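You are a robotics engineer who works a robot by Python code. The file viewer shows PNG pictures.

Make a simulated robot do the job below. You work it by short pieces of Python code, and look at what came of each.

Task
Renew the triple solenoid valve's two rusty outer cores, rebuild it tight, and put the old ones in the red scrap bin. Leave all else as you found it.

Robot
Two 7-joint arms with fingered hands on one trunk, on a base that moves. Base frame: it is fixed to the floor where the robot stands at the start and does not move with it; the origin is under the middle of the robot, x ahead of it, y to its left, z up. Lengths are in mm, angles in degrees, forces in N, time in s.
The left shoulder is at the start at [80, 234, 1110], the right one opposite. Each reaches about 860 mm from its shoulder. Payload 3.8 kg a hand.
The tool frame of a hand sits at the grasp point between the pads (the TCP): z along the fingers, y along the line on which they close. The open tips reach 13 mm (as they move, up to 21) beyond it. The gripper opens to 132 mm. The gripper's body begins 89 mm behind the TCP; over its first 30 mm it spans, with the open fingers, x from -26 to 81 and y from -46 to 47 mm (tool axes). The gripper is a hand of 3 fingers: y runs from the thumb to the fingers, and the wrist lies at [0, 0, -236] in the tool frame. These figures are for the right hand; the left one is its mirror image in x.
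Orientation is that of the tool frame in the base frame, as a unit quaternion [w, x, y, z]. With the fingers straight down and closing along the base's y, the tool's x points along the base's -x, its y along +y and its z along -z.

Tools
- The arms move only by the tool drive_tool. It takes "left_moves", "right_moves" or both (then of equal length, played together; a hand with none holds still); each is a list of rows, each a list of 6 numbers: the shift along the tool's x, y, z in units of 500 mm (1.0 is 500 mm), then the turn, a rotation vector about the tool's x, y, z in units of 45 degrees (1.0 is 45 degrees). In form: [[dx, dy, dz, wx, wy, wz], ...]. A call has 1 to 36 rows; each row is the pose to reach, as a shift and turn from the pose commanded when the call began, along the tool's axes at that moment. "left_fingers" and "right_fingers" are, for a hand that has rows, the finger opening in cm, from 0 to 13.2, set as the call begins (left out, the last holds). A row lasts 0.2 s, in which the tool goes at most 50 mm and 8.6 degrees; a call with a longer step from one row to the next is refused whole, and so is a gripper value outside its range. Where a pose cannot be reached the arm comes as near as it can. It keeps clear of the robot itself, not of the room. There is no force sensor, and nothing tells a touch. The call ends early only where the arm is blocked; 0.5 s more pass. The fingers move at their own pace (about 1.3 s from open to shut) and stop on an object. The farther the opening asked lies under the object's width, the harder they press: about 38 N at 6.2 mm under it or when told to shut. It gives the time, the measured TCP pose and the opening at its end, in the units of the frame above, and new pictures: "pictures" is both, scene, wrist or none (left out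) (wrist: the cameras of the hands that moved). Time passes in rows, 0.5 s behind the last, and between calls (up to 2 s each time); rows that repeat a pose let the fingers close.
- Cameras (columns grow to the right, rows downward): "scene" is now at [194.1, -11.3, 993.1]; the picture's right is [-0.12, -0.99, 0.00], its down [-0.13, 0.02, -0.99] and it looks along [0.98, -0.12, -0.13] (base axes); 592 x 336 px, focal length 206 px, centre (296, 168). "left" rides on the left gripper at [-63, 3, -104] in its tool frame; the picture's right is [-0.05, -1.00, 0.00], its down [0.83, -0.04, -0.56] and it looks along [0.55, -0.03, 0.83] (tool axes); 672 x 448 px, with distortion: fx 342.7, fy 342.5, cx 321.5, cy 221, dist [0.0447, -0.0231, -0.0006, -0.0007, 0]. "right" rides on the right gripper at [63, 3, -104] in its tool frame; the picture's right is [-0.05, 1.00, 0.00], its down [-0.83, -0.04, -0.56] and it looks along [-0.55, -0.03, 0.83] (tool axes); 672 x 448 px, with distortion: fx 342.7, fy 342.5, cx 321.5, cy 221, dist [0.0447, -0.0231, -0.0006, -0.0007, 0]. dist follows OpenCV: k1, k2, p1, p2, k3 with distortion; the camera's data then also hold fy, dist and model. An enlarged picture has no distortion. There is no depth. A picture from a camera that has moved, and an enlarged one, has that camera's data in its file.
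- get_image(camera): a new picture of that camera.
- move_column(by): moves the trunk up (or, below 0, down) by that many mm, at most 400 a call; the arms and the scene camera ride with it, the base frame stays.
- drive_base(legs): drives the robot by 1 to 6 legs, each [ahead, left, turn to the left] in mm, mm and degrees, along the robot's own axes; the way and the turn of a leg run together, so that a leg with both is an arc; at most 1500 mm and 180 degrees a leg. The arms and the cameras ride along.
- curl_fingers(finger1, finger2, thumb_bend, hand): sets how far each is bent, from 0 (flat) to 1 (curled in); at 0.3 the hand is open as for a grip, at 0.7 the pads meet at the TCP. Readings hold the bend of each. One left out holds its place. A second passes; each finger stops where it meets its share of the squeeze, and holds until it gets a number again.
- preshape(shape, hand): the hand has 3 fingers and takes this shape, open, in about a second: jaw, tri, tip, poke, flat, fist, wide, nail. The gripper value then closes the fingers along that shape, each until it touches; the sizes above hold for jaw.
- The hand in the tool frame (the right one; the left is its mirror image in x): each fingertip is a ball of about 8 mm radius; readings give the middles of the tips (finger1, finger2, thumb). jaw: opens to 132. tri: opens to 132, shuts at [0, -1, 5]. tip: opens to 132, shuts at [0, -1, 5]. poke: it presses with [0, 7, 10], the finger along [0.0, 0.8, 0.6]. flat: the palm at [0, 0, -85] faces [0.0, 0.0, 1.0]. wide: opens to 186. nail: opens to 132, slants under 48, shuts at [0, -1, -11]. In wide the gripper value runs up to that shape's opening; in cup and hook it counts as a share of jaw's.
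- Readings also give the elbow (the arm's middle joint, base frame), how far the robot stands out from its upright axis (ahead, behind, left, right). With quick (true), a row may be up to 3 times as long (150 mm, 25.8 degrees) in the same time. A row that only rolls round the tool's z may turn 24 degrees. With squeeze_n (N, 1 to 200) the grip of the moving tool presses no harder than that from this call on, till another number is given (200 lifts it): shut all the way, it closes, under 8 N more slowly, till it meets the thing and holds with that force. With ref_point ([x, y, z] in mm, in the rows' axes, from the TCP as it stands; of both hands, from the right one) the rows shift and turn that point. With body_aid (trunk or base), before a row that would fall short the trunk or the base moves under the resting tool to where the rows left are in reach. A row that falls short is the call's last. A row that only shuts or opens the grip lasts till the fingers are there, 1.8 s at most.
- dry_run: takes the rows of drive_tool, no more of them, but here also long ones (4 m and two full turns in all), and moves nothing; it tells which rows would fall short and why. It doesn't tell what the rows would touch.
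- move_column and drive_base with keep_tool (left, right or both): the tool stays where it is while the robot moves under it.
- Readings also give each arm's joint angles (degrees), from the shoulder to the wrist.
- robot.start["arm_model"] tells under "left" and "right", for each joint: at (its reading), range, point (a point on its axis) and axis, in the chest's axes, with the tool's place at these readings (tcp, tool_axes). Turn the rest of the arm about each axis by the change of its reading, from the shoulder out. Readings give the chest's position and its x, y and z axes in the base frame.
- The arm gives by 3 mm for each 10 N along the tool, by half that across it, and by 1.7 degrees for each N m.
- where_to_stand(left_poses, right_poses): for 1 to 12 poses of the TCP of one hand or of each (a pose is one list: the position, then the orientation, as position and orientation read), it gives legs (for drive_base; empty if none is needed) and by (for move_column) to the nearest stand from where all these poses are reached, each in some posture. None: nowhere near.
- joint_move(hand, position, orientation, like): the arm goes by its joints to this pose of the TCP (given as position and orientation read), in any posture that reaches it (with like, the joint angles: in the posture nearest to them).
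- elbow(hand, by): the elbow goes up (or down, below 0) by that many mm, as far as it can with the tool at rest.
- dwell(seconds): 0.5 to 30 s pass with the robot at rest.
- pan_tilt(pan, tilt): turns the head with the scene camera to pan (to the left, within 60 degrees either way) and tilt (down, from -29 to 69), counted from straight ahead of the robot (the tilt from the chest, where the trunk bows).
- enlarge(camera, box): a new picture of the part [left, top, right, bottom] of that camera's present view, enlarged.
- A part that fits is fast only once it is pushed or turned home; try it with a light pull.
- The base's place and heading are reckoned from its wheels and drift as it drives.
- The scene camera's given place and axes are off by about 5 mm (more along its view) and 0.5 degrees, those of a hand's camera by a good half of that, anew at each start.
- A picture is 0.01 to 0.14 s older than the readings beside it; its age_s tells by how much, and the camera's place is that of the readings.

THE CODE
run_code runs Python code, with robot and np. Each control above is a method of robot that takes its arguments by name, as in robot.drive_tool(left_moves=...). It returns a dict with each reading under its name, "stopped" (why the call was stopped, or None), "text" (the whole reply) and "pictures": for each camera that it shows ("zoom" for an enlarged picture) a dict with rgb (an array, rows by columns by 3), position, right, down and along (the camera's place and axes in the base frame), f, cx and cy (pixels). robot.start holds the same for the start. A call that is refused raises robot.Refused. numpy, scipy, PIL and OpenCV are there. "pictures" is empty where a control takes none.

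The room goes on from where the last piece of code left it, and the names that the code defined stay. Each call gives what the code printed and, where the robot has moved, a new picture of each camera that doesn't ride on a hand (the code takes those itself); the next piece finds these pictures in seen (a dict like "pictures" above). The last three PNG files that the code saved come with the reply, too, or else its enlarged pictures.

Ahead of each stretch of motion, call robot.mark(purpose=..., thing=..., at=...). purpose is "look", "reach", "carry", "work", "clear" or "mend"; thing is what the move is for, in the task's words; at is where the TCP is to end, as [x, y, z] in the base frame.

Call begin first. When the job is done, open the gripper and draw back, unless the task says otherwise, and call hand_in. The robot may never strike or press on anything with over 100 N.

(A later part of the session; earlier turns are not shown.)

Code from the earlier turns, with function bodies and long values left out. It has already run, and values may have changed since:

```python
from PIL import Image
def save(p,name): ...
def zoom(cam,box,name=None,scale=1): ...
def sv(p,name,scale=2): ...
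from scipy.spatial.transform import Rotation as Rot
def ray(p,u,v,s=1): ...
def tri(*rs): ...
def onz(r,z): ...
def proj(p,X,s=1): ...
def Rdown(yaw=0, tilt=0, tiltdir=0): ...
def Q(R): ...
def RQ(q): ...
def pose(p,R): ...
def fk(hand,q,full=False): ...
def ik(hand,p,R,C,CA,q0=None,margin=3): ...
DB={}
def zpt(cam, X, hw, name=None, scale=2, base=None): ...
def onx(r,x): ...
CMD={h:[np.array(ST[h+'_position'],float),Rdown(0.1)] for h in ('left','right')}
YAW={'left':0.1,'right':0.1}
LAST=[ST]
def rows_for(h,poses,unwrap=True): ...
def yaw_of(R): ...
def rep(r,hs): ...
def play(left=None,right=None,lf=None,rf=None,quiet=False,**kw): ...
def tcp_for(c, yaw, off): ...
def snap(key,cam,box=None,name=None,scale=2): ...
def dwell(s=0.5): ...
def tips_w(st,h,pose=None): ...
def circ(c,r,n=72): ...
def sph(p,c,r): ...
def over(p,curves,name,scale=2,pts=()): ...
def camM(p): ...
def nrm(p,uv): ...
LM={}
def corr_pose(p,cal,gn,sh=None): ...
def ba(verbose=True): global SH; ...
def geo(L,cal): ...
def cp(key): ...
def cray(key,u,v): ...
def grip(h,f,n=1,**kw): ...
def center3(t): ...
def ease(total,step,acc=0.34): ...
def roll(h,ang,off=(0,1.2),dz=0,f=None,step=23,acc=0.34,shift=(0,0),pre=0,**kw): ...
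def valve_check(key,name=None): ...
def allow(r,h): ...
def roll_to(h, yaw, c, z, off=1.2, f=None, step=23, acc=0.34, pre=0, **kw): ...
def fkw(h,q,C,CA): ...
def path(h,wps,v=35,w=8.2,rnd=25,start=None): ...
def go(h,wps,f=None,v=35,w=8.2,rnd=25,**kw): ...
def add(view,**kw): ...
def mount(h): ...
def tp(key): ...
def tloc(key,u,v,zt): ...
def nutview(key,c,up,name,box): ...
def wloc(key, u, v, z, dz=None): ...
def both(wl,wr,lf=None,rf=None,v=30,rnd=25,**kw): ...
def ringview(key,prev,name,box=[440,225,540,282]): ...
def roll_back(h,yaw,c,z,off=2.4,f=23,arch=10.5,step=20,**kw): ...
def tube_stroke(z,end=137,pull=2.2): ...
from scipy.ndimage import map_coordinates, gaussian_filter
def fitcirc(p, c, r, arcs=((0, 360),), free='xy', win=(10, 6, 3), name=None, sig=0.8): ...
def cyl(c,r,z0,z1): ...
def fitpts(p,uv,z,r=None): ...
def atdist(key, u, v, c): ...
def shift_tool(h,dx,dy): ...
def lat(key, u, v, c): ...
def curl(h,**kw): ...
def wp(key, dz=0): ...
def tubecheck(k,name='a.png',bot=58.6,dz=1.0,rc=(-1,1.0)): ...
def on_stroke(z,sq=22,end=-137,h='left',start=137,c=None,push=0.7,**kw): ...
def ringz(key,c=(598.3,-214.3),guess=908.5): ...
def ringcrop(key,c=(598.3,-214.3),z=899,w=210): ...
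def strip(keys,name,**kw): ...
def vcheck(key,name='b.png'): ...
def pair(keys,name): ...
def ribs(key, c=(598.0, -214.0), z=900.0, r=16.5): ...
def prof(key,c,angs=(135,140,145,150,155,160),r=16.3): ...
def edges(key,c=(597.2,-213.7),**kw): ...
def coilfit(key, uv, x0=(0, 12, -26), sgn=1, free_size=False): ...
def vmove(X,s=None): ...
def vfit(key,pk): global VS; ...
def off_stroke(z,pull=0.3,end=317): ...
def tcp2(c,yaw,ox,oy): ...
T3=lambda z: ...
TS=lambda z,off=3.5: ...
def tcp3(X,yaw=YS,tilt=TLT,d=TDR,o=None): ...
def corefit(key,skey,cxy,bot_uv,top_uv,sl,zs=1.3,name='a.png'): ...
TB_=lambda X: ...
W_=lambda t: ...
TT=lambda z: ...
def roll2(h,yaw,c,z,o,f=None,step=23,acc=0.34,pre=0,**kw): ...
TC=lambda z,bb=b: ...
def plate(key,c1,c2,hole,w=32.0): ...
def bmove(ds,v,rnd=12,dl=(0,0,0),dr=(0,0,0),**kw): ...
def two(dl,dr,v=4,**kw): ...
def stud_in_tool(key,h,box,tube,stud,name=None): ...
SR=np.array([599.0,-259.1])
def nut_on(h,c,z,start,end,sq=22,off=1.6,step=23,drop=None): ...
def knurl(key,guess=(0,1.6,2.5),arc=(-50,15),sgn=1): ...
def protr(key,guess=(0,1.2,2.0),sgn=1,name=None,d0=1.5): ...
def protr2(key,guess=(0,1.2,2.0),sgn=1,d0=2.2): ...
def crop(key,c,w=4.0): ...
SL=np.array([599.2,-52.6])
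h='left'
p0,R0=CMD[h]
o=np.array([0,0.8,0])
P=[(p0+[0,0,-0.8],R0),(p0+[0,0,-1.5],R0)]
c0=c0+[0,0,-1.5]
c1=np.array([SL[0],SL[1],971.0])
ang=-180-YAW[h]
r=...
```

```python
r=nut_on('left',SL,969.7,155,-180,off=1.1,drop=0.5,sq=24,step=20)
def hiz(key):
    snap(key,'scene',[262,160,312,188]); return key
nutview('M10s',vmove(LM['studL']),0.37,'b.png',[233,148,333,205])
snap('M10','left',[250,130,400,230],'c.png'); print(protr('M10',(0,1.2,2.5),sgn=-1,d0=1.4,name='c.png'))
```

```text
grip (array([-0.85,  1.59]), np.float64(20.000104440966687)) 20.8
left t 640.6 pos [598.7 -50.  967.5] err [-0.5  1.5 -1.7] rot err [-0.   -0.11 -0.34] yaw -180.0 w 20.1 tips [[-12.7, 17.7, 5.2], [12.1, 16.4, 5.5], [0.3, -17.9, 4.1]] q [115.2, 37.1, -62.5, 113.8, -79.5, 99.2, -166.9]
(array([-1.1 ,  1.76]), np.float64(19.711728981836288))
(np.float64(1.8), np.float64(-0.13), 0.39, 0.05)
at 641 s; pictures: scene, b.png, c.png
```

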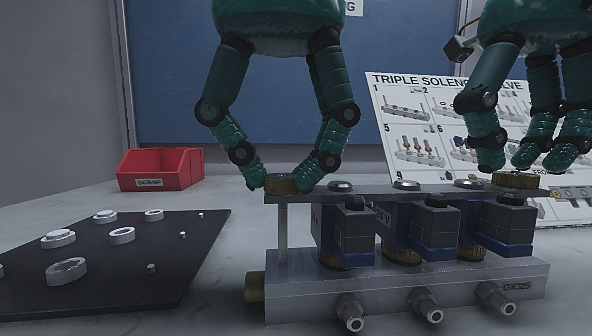

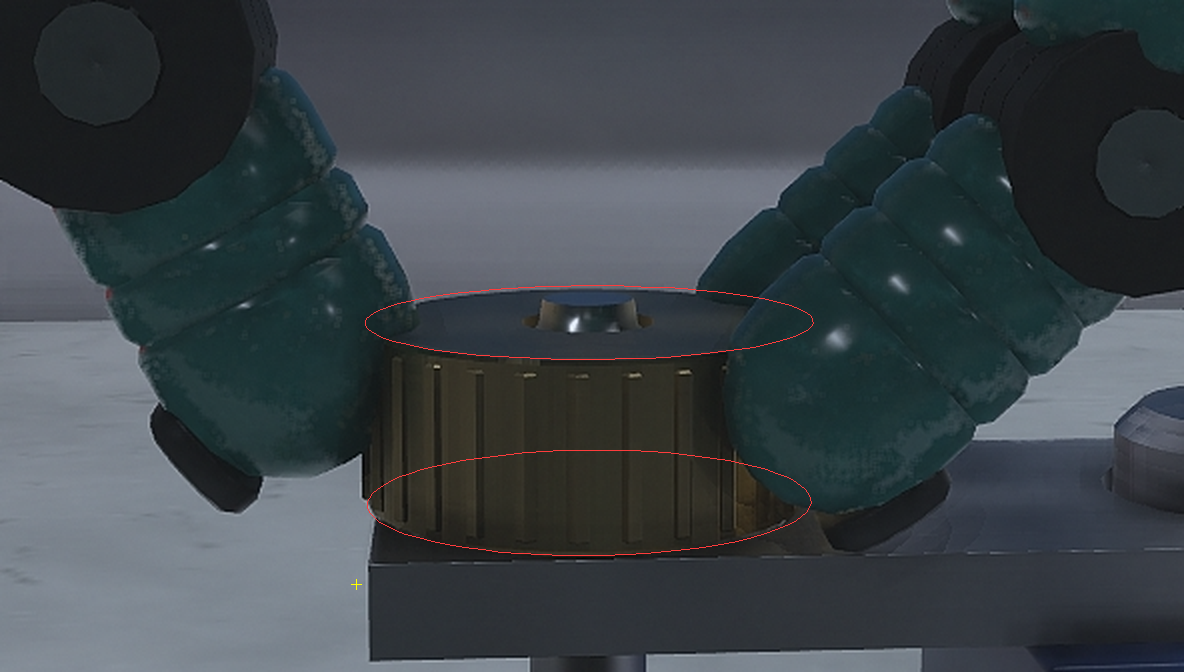

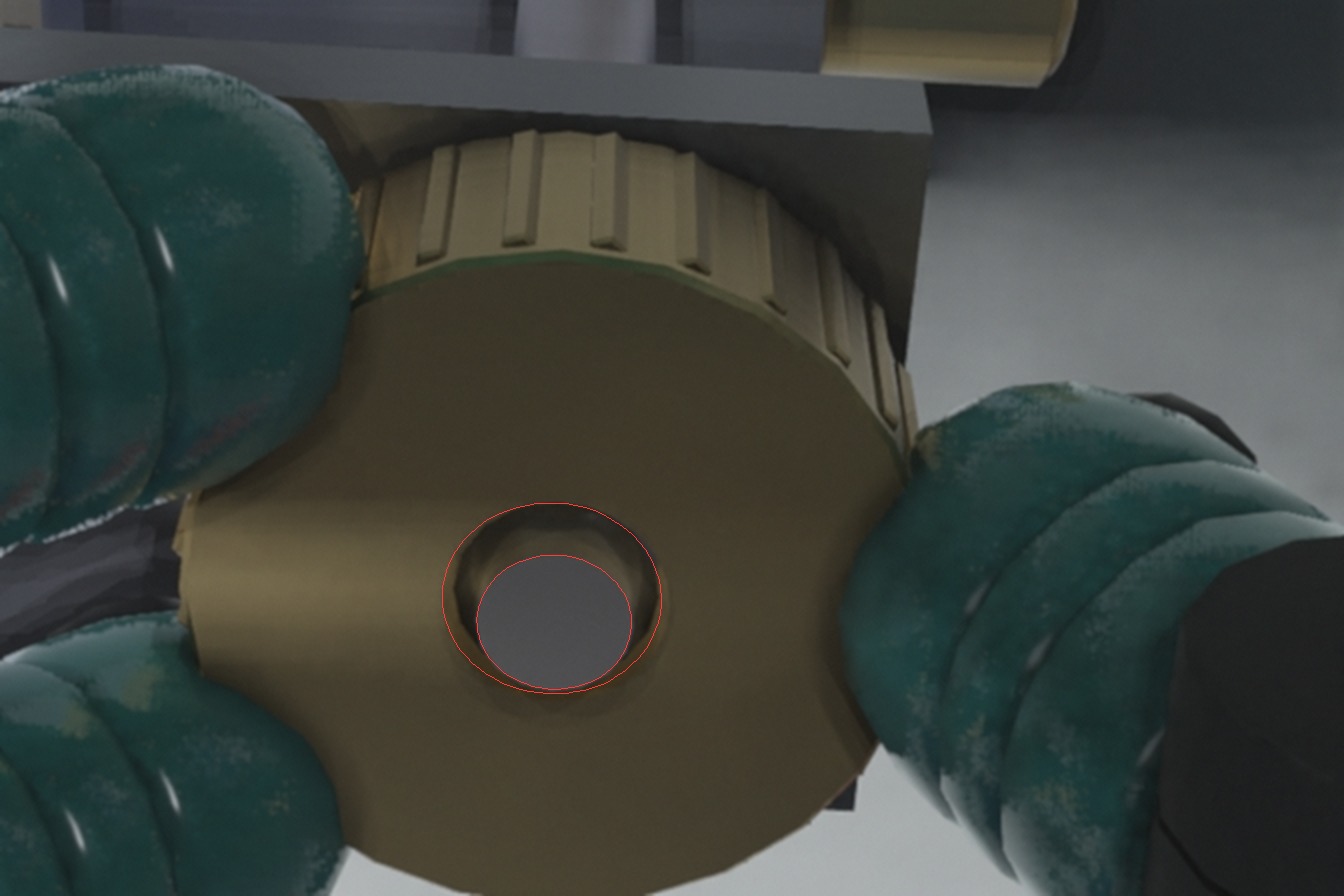

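```python
r=roll_back('left',90,SL,969.3,off=1.2,f=36,arch=0,step=23,quiet=True)
r=grip('left',0,squeeze_n=33)
snap('M11','left',[250,130,400,230])
r=roll_to('left',90-130,SL,969.1,off=1.2,step=14,acc=0.5)
snap('M12','left',[250,130,400,230])
pair(['M11','M12'],'a.png')
for k in ('M11','M12'): print(k,protr(k,(0,1.2,2.5),sgn=-1,d0=2.0))
vcheck('V12','b.png')
```

```text
left t 646.7 pos [601.9 -49.9 968.4] err [ 1.5  2.7 -0.9] rot err [ 0.    0.   -0.24] yaw 90.0 w 21.2 tips [[-11.1, 16.6, 4.9], [12.1, 18.4, 5.1], [0.2, -17.4, 3.0]] q [136.4, 42.8, -86.1, 113.5, -66.9, 78.4, 96.5]
left t 649.5 pos [596.9 -52.7 968.4] err [-1.53  0.82 -0.7 ] rot err [ 0.04  0.11 -0.35] yaw -40.0 w 21.3 tips [[-11.7, 16.6, 3.9], [11.4, 17.2, 4.4], [0.2, -17.4, 3.0]] q [125.1, 40.3, -73.1, 113.5, -73.6, 89.3, -29.1]
M11 (np.float64(1.64), np.float64(0.01), 0.2, 0.19)
M12 (np.float64(1.91), np.float64(0.09), 0.45, 0.08)
at 649 s; pictures: scene, a.png, b.png
```

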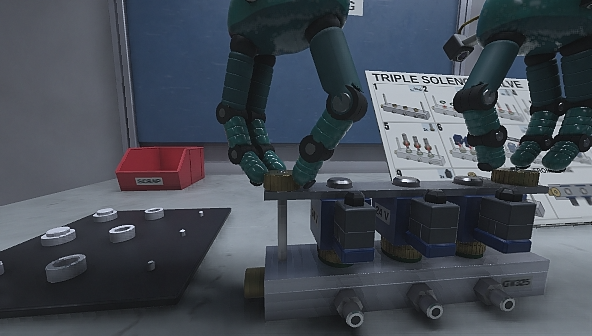

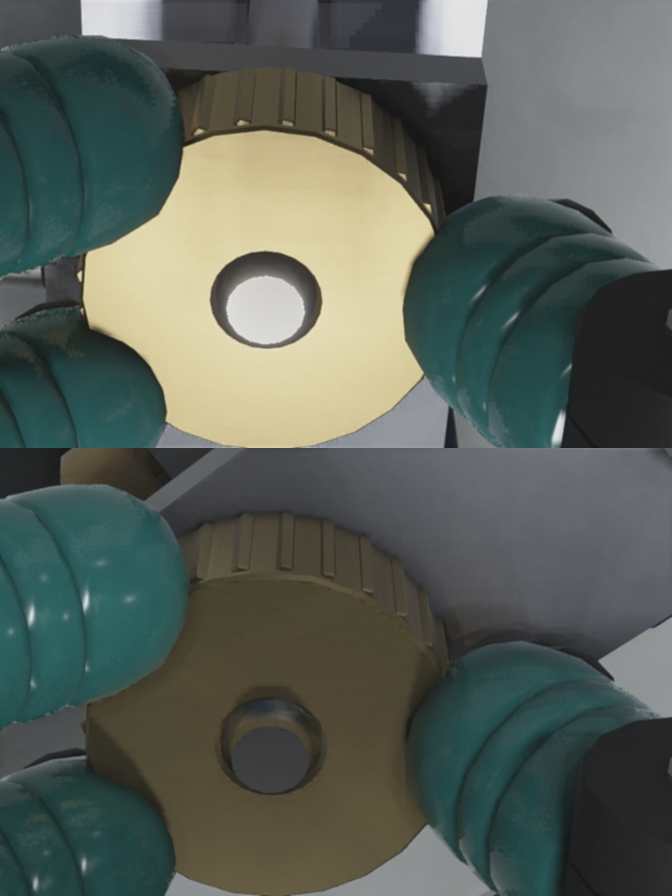

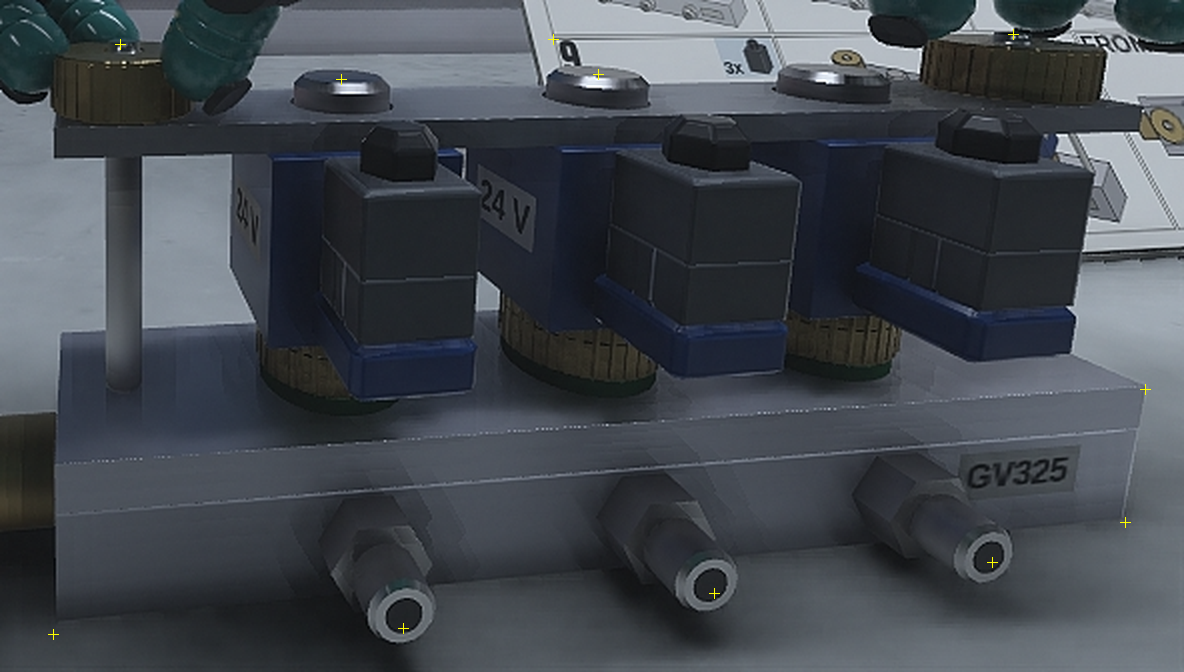

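```python
r=roll_to('left',-40-56,SL+[0.5,0],969.1,off=1.2,step=10,acc=0.5)
snap('M13','left',[250,130,400,230])
pair(['M12','M13'],'a.png')
for k in ('M13',): print(k,protr(k,(0,1.2,2.5),sgn=-1,d0=2.2,name='c.png'))
hiz('M13s'); sv(DB['M13s'],'b.png',2)
```

```text
left t 651.2 pos [597.2 -51.4 968.7] err [-1.31  1.07 -0.4 ] rot err [-0.16  0.01 -0.16] yaw -96.0 w 21.3 tips [[-11.7, 16.6, 3.9], [11.4, 17.2, 4.4], [0.2, -17.4, 3.0]] q [121.4, 39.4, -68.4, 114.0, -75.8, 93.4, -83.5]
M13 (np.float64(1.97), np.float64(0.19), 0.36, 0.17)
at 651 s; pictures: scene, a.png, c.png, b.png
```

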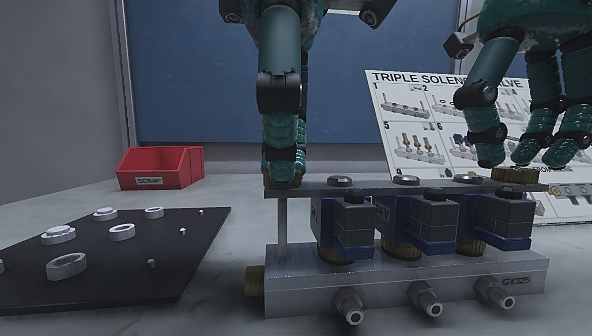

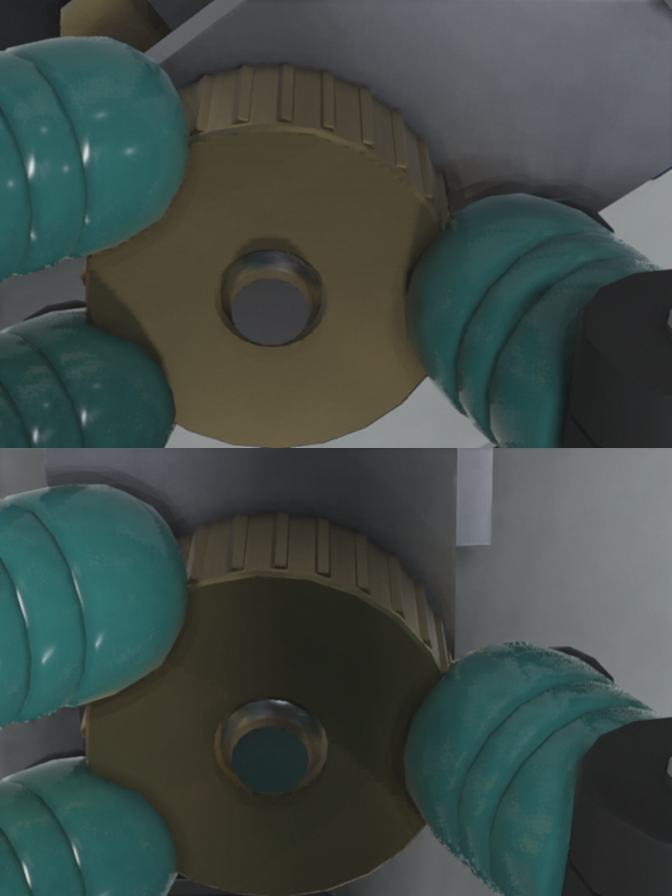

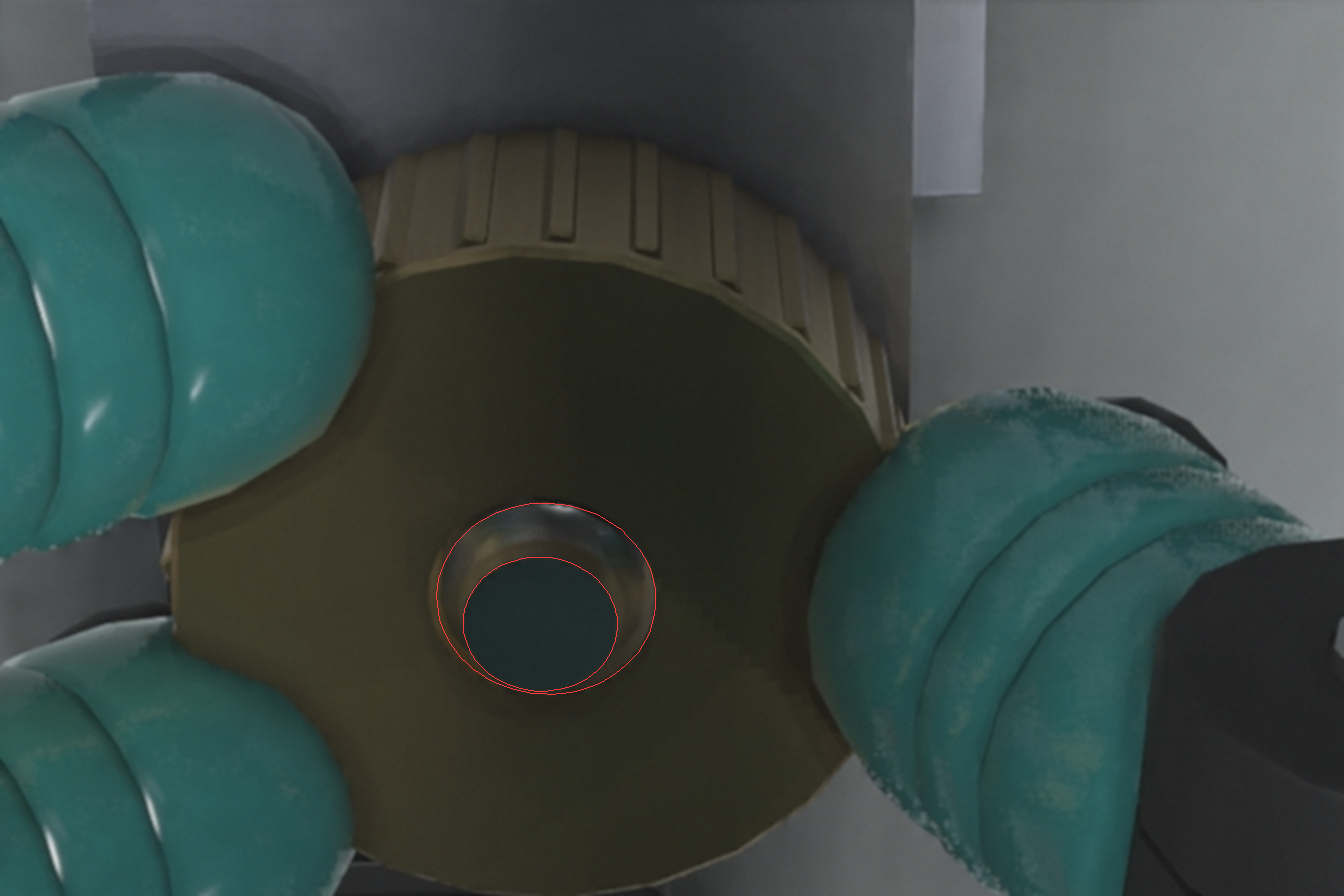

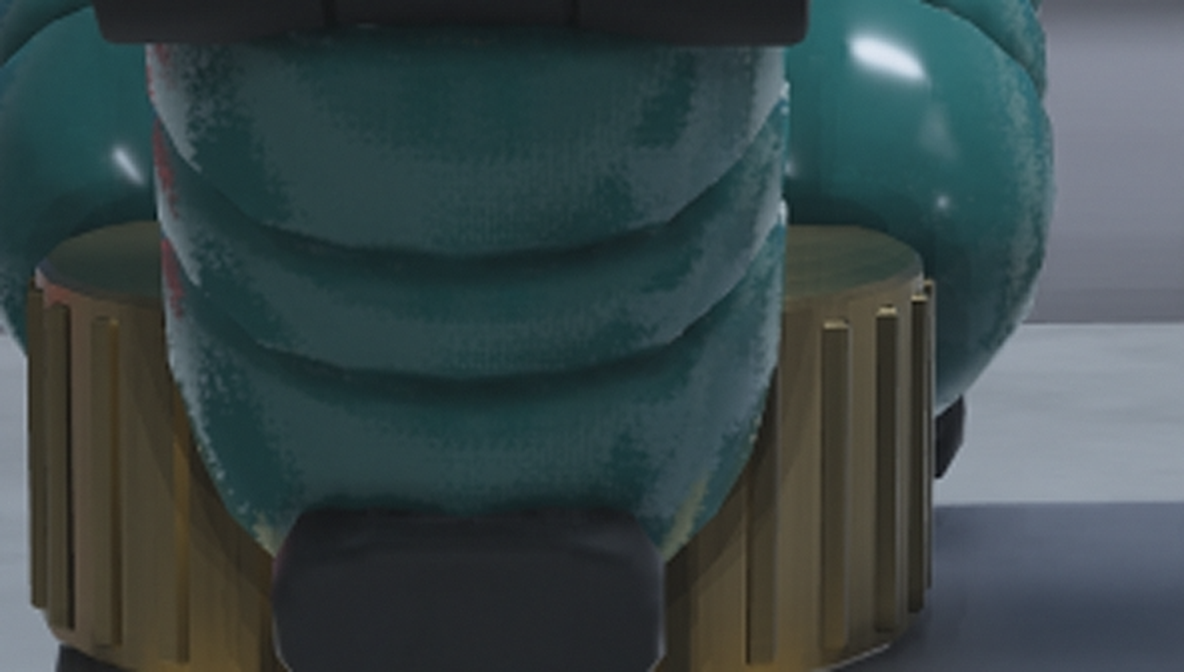

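```python
def unwrap(key,sgn=-1,g=(0,1.2,2.5),d0=2.0):
    P=tp(key); x,_=fitcirc(P,g,4.3,free='xy',win=(14,7,3))
    s,_=fitcirc(P,[x[0]-sgn*d0*0.6,x[1],x[2]],3.05,free='xy',win=(5,3,2))
    o=P['position']; c=o+(s[:3]-o)*((g[2]-2.0-o[2])/(g[2]-o[2])); c[2]=g[2]   # axis if the tip stands 2.0 proud
    A=np.radians(np.arange(-75,75,0.125))+(np.pi if sgn<0 else 0); Rr=np.arange(17,12.5,-0.03)
    X=np.stack([c[0]+Rr[:,None]*np.cos(A),c[1]+Rr[:,None]*np.sin(A),np.full((len(Rr),len(A)),c[2])],-1)-o
    u=X@P['right']/(X@P['along'])*P['f']+P['cx']; v=X@P['down']/(X@P['along'])*P['f']+P['cy']
    I=np.stack([map_coordinates(DB[key]['rgb'][:,:,ch].astype(float),[v-.5,u-.5],order=1) for ch in range(3)],-1)
    return np.clip(I*110/I.mean(),0,255).astype(np.uint8),s
ims=[];cr=[]
for k in ('M11','M12','M13'):
    I,s=unwrap(k); ims.append(I); cr.append(np.asarray(Image.fromarray(crop(k,s[:3])).resize((400,400))))
Image.fromarray(np.vstack(ims+[np.hstack(cr)])).save('a.png')
```

```text
at 651 s; pictures: a.png
```

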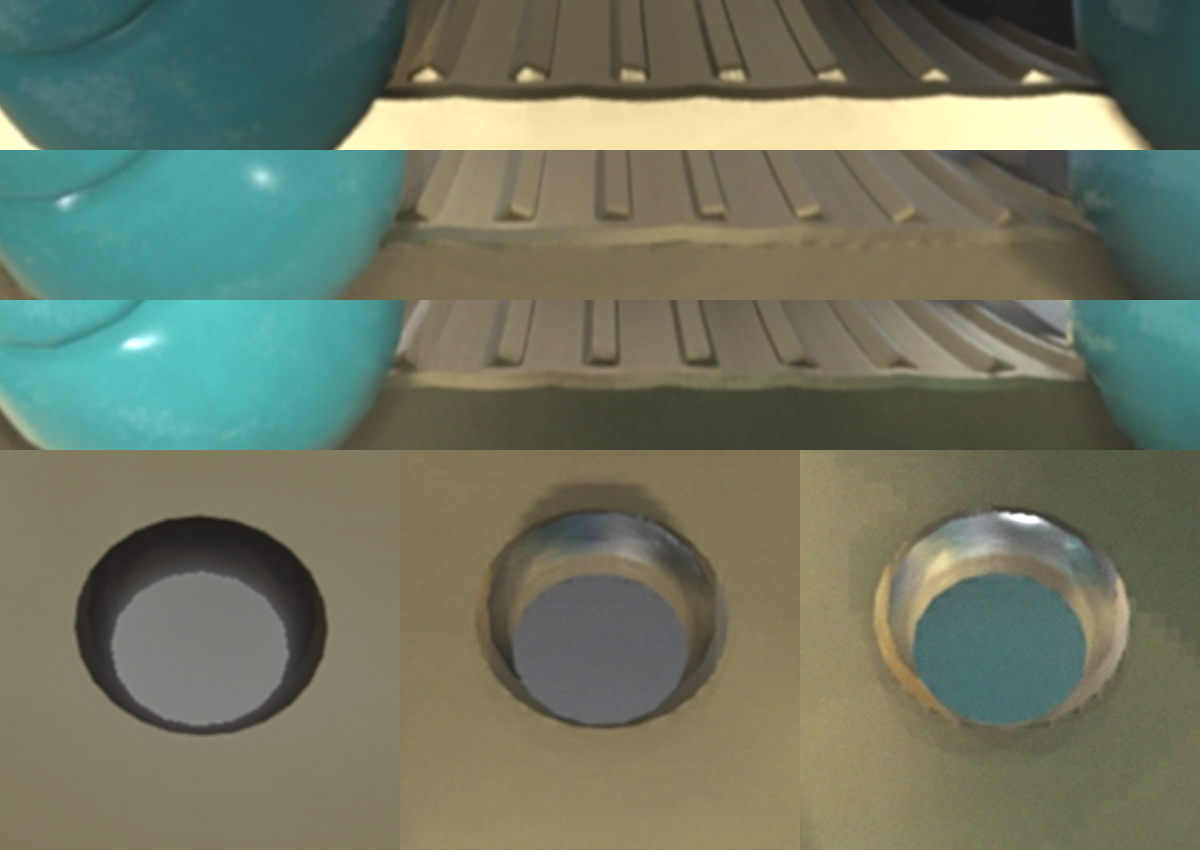

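```python
r=roll_to('left',-96-43,SL+[0.5,0],969.0,off=1.2,step=8,acc=0.5)
snap('M14','left',[250,130,400,230])
ims=[];cr=[]
for k in ('M12','M13','M14'):
    I,s=unwrap(k); ims.append(I); cr.append(np.asarray(Image.fromarray(crop(k,s[:3])).resize((400,400))))
Image.fromarray(np.vstack(ims+[np.hstack(cr)])).save('a.png')
vcheck('V14','b.png')
```

```text
left t 652.9 pos [599.8 -49.9 972.7] err [0.89 1.79 3.7 ] rot err [0.11 0.04 0.58] yaw -139.0 w 19.1 tips [[-12.2, 15.2, 3.8], [11.6, 13.1, 3.9], [-0.1, -12.3, 1.5]] q [119.0, 38.3, -65.0, 113.0, -76.9, 97.1, -125.9]
at 653 s; pictures: scene, a.png, b.png
```

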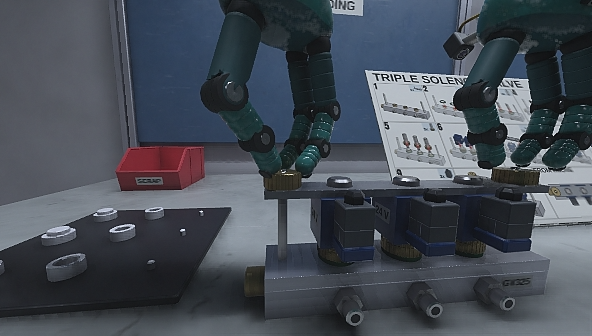

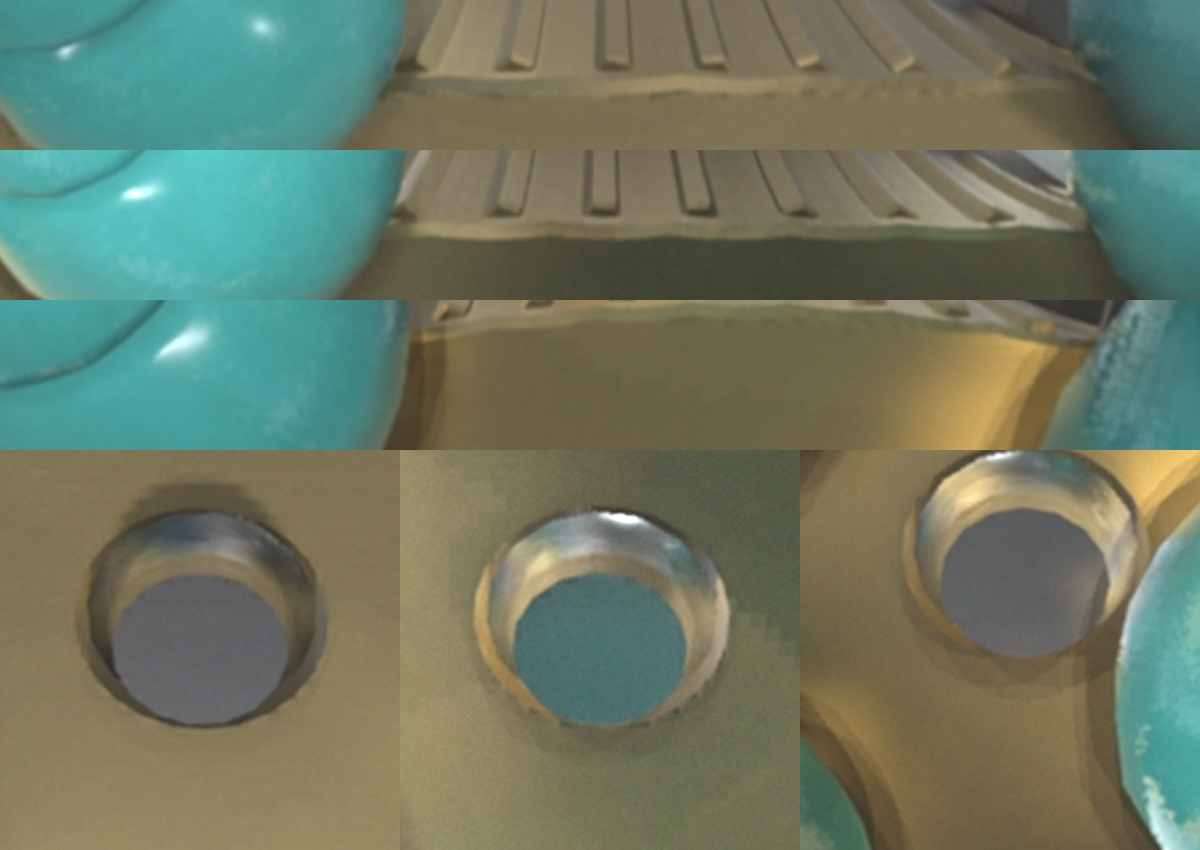

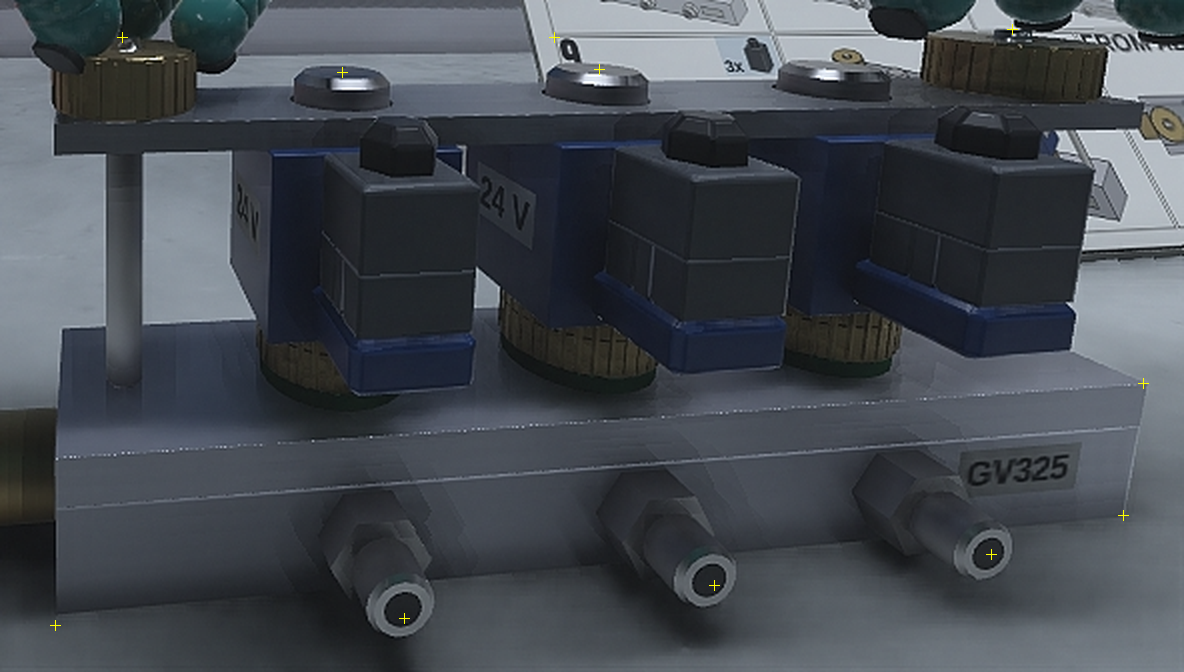

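```python
snap('N119','right',[255,110,405,210])
x,res=fitcirc(tp('N119'),[0,1,13],14.18,free='xyz',win=(20,10,5,3)); print(x,res)
xh,res=fitcirc(tp('N119'),[0,1,13],4.3,free='xy',win=(14,7,3)); print(xh,res,protr('N119',(0,1,13),d0=2.2))
print(LAST[0]['right_position'],CMD['right'][0])
snap('M14b','left',[250,110,400,210],'a.png'); print(protr('M14b',(0,1,7),sgn=-1,d0=2.3))
```

```text
[ 0.35  0.58 12.53 14.18] 0.43
[-0.08  0.56 13.    4.3 ] 0.29 (np.float64(2.27), np.float64(0.0), 0.15, 0.27)
[598.0, -259.2, 978.7] [ 598.58 -257.71  979.9 ]
(np.float64(2.48), np.float64(-0.1), 0.6, 0.71)
at 653 s; pictures: a.png
```

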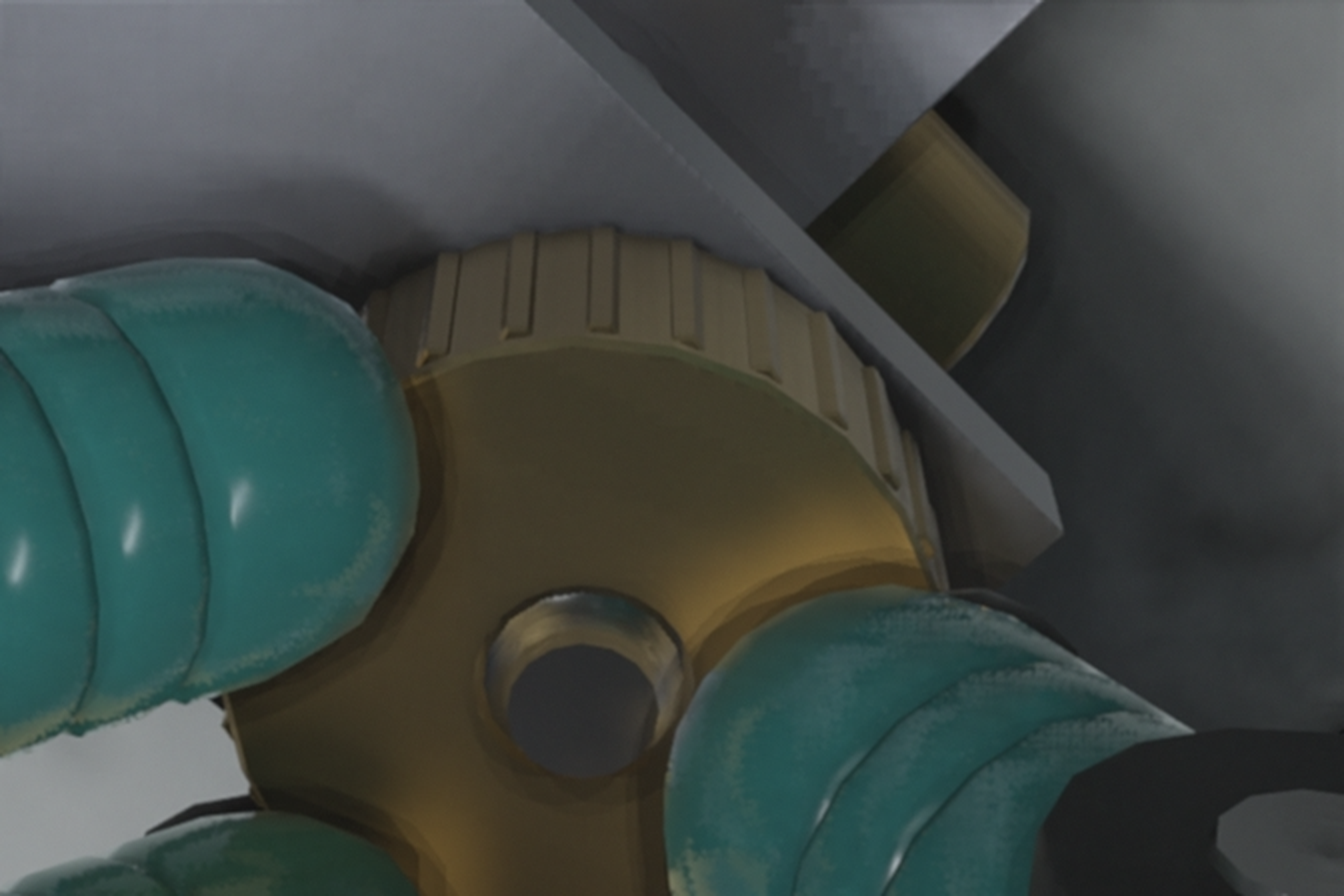

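```python
pl=CMD['left'][0].copy(); yl=YAW['left']
robot.mark(purpose='clear',thing='left thumb nut',at=[590.,40.,1050.])
PL=[(pl+[0,0,3],CMD['left'][1]),(pl+[0,0,7],CMD['left'][1])]+path('left',[(pl+[0,3,55],yl+8),([590,40,1050],yl+45)],v=[22,32],rnd=25,start=(pl+[0,0,7],yl))
pr=shift_tool('right',0.1,-0.5); pr[2]=968.6
PR=path('right',[(pr,YAW['right'])],v=4)
r=play(left=PL,right=PR,lf=60)
robot.mark(purpose='work',thing='right thumb nut',at=list(map(float,pr)))
r=grip('right',0,squeeze_n=33); print(center3(r['right_fingertips']))
snap('N120','right',[255,130,405,230],'a.png'); print(protr('N120',d0=2.2))
```

```text
left t 655.4 pos [ 589.1   42.2 1049.9] err [-0.9  2.2 -0.1] rot err [ 0.08 -0.08 -0.13] yaw -94.0 w 61.0 tips [[-12.2, 38.4, 5.4], [11.5, 38.4, 5.2], [0.5, -40.2, 3.8]] q [124.5, 56.9, -60.2, 120.7, -62.9, 100.2, -87.6]
right t 655.4 pos [ 599.5 -257.5  967.4] err [ 0.87 -0.3  -1.2 ] rot err [ 0.22  0.12 -0.19] yaw 185.0 w 38.4 tips [[11.7, 26.7, 5.4], [-12.3, 27.6, 4.8], [-0.3, -28.4, 4.6]] q [108.1, 88.3, -63.7, 134.2, -70.7, 91.4, -22.5]
right t 656.9 pos [ 600.3 -258.7  967.8] err [ 1.67 -1.5  -0.8 ] rot err [ 0.11  0.12 -0.19] yaw 185.0 w 22.4 tips [[11.9, 16.0, 3.8], [-12.1, 18.0, 4.9], [-0.3, -19.2, 3.0]] q [108.0, 88.3, -63.7, 134.1, -70.8, 91.4, -22.5]
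(array([-1.44,  0.91]), np.float64(20.14195400199925))
(np.float64(2.04), np.float64(0.03), 0.44, 0.6)
at 657 s; pictures: scene, a.png
```

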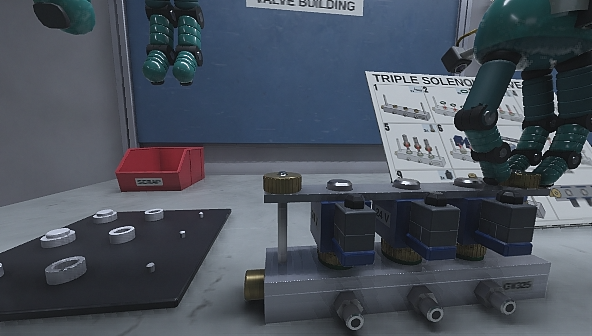

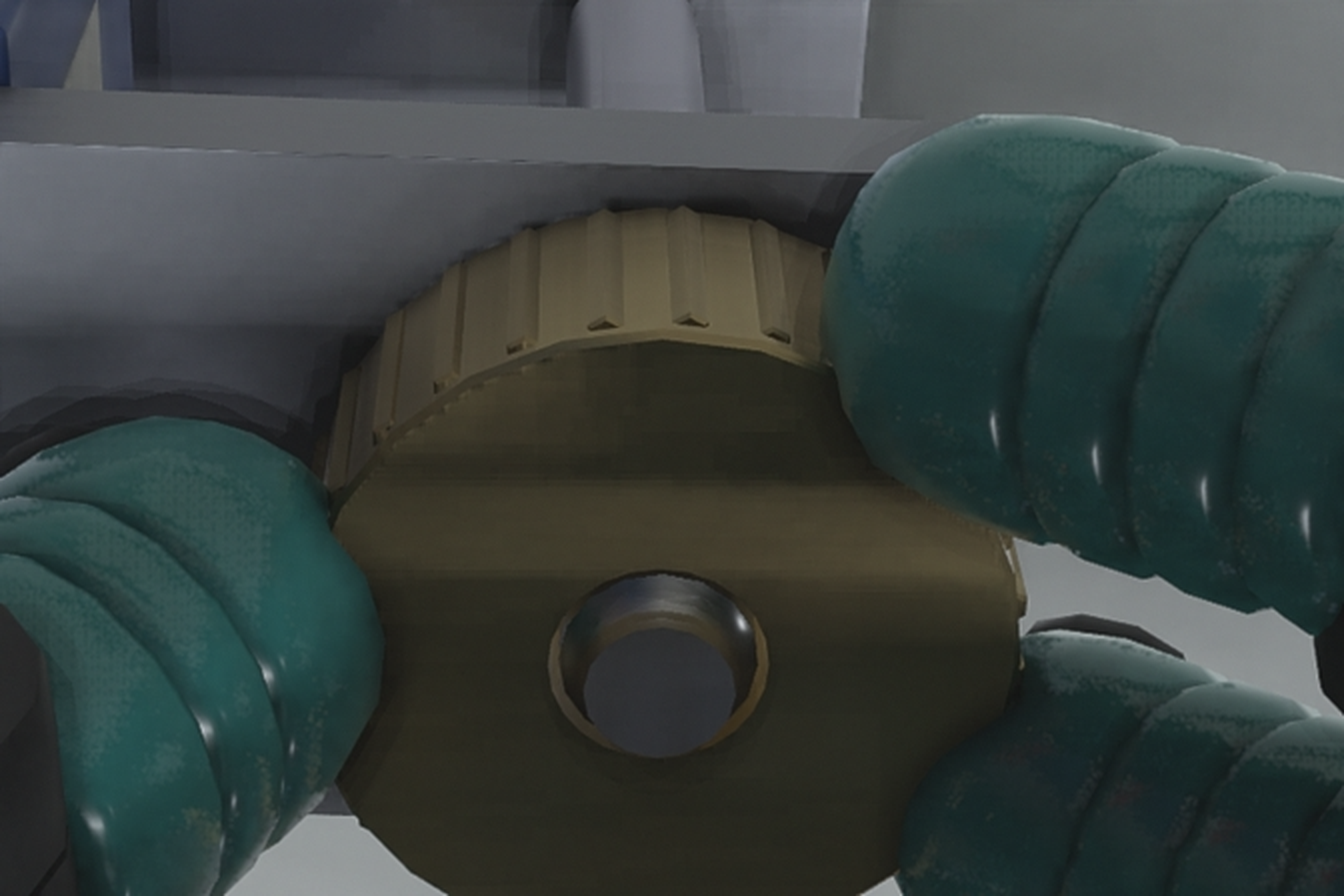

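```python
r=roll_to('right',185-43,SR+[-0.5,0.2],968.5,off=1.3,step=8,acc=0.5)
snap('N121','right',[255,130,405,230],'b.png'); print(protr('N121',d0=2.3))
ims=[];cr=[]
for k,g in (('N117',(0,1,2)),('N120',(-2,1,2)),('N121',(-1,1,2))):
    I,s=unwrap(k,1,g,2.3); ims.append(I); cr.append(np.asarray(Image.fromarray(crop(k,s[:3])).resize((400,400))))
Image.fromarray(np.vstack(ims+[np.hstack(cr)])).save('a.png')
```

```text
right t 658.8 pos [ 599.1 -258.2  971. ] err [-0.2  -0.32  2.5 ] rot err [ 0.28 -0.58 -0.07] yaw 142.0 w 18.1 tips [[12.0, 13.6, 5.8], [-11.7, 17.5, 6.2], [-0.1, -10.1, -0.5]] q [109.0, 88.7, -64.2, 134.2, -70.6, 91.2, 20.0]
(np.float64(1.98), np.float64(0.26), 0.62, 0.73)
at 659 s; pictures: scene, b.png, a.png
```

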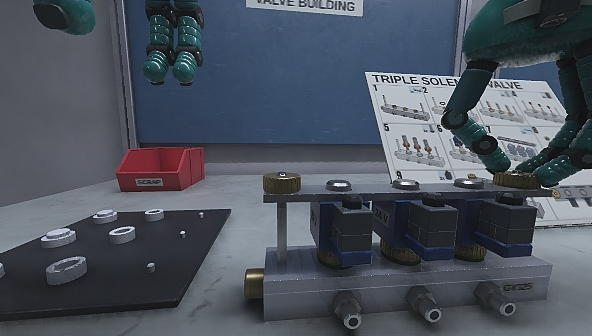

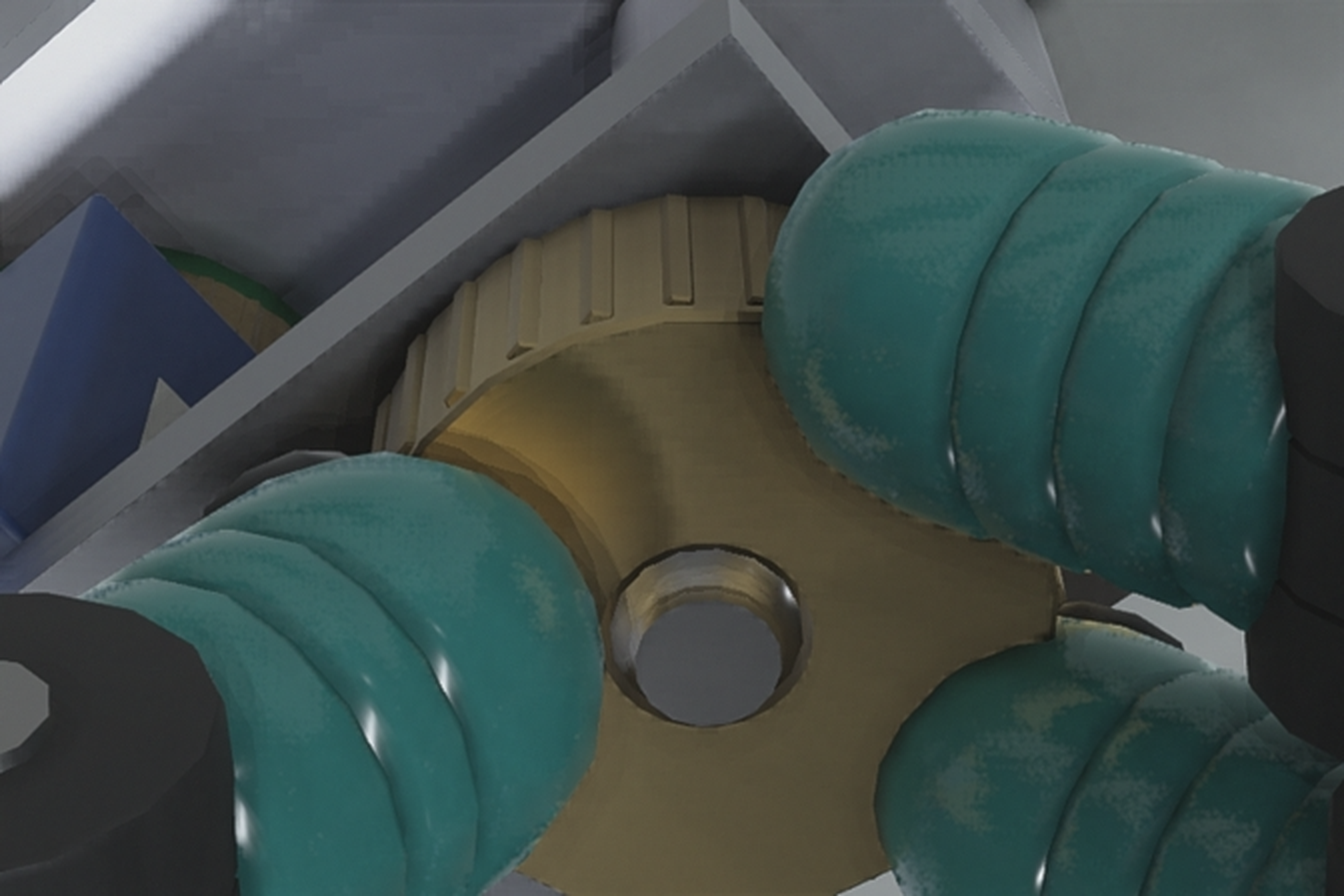

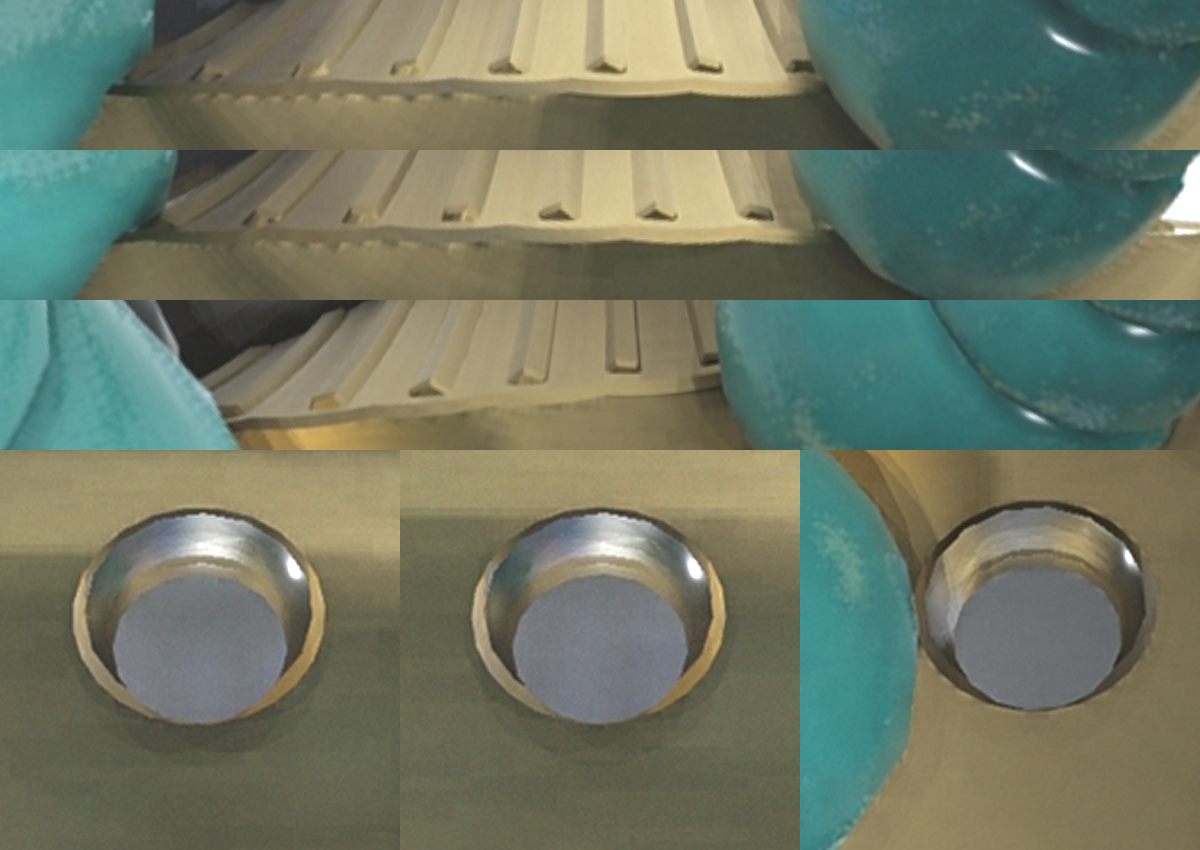

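```python
pr=CMD['right'][0].copy(); yr=YAW['right']
robot.mark(purpose='clear',thing='right thumb nut',at=[570.,-320.,1055.])
PR=[(pr+[0,0,3],CMD['right'][1]),(pr+[0,0,7],CMD['right'][1])]+path('right',[(pr+[0,-3,55],yr+5),([570,-320,1055],yr+20)],v=[22,32],rnd=25,start=(pr+[0,0,7],yr))
r=play(right=PR,rf=60)
vcheck('VF','a.png'); sv(DB['VF'],'a.png',2)
snap('F1','scene',[250,160,400,245],'b.png'); snap('F2','scene',[410,160,560,245],'c.png');
```

```text
right t 660.9 pos [ 570.7 -319.7 1056.3] err [0.7 0.3 1.3] rot err [ 0.23 -0.04 -0.06] yaw 162.0 w 60.0 tips [[11.6, 37.7, 4.9], [-11.4, 38.4, 5.3], [0.2, -39.0, 4.9]] q [114.6, 102.3, -56.6, 130.2, -56.9, 102.2, -11.4]
at 661 s; pictures: scene, a.png, b.png, c.png
```

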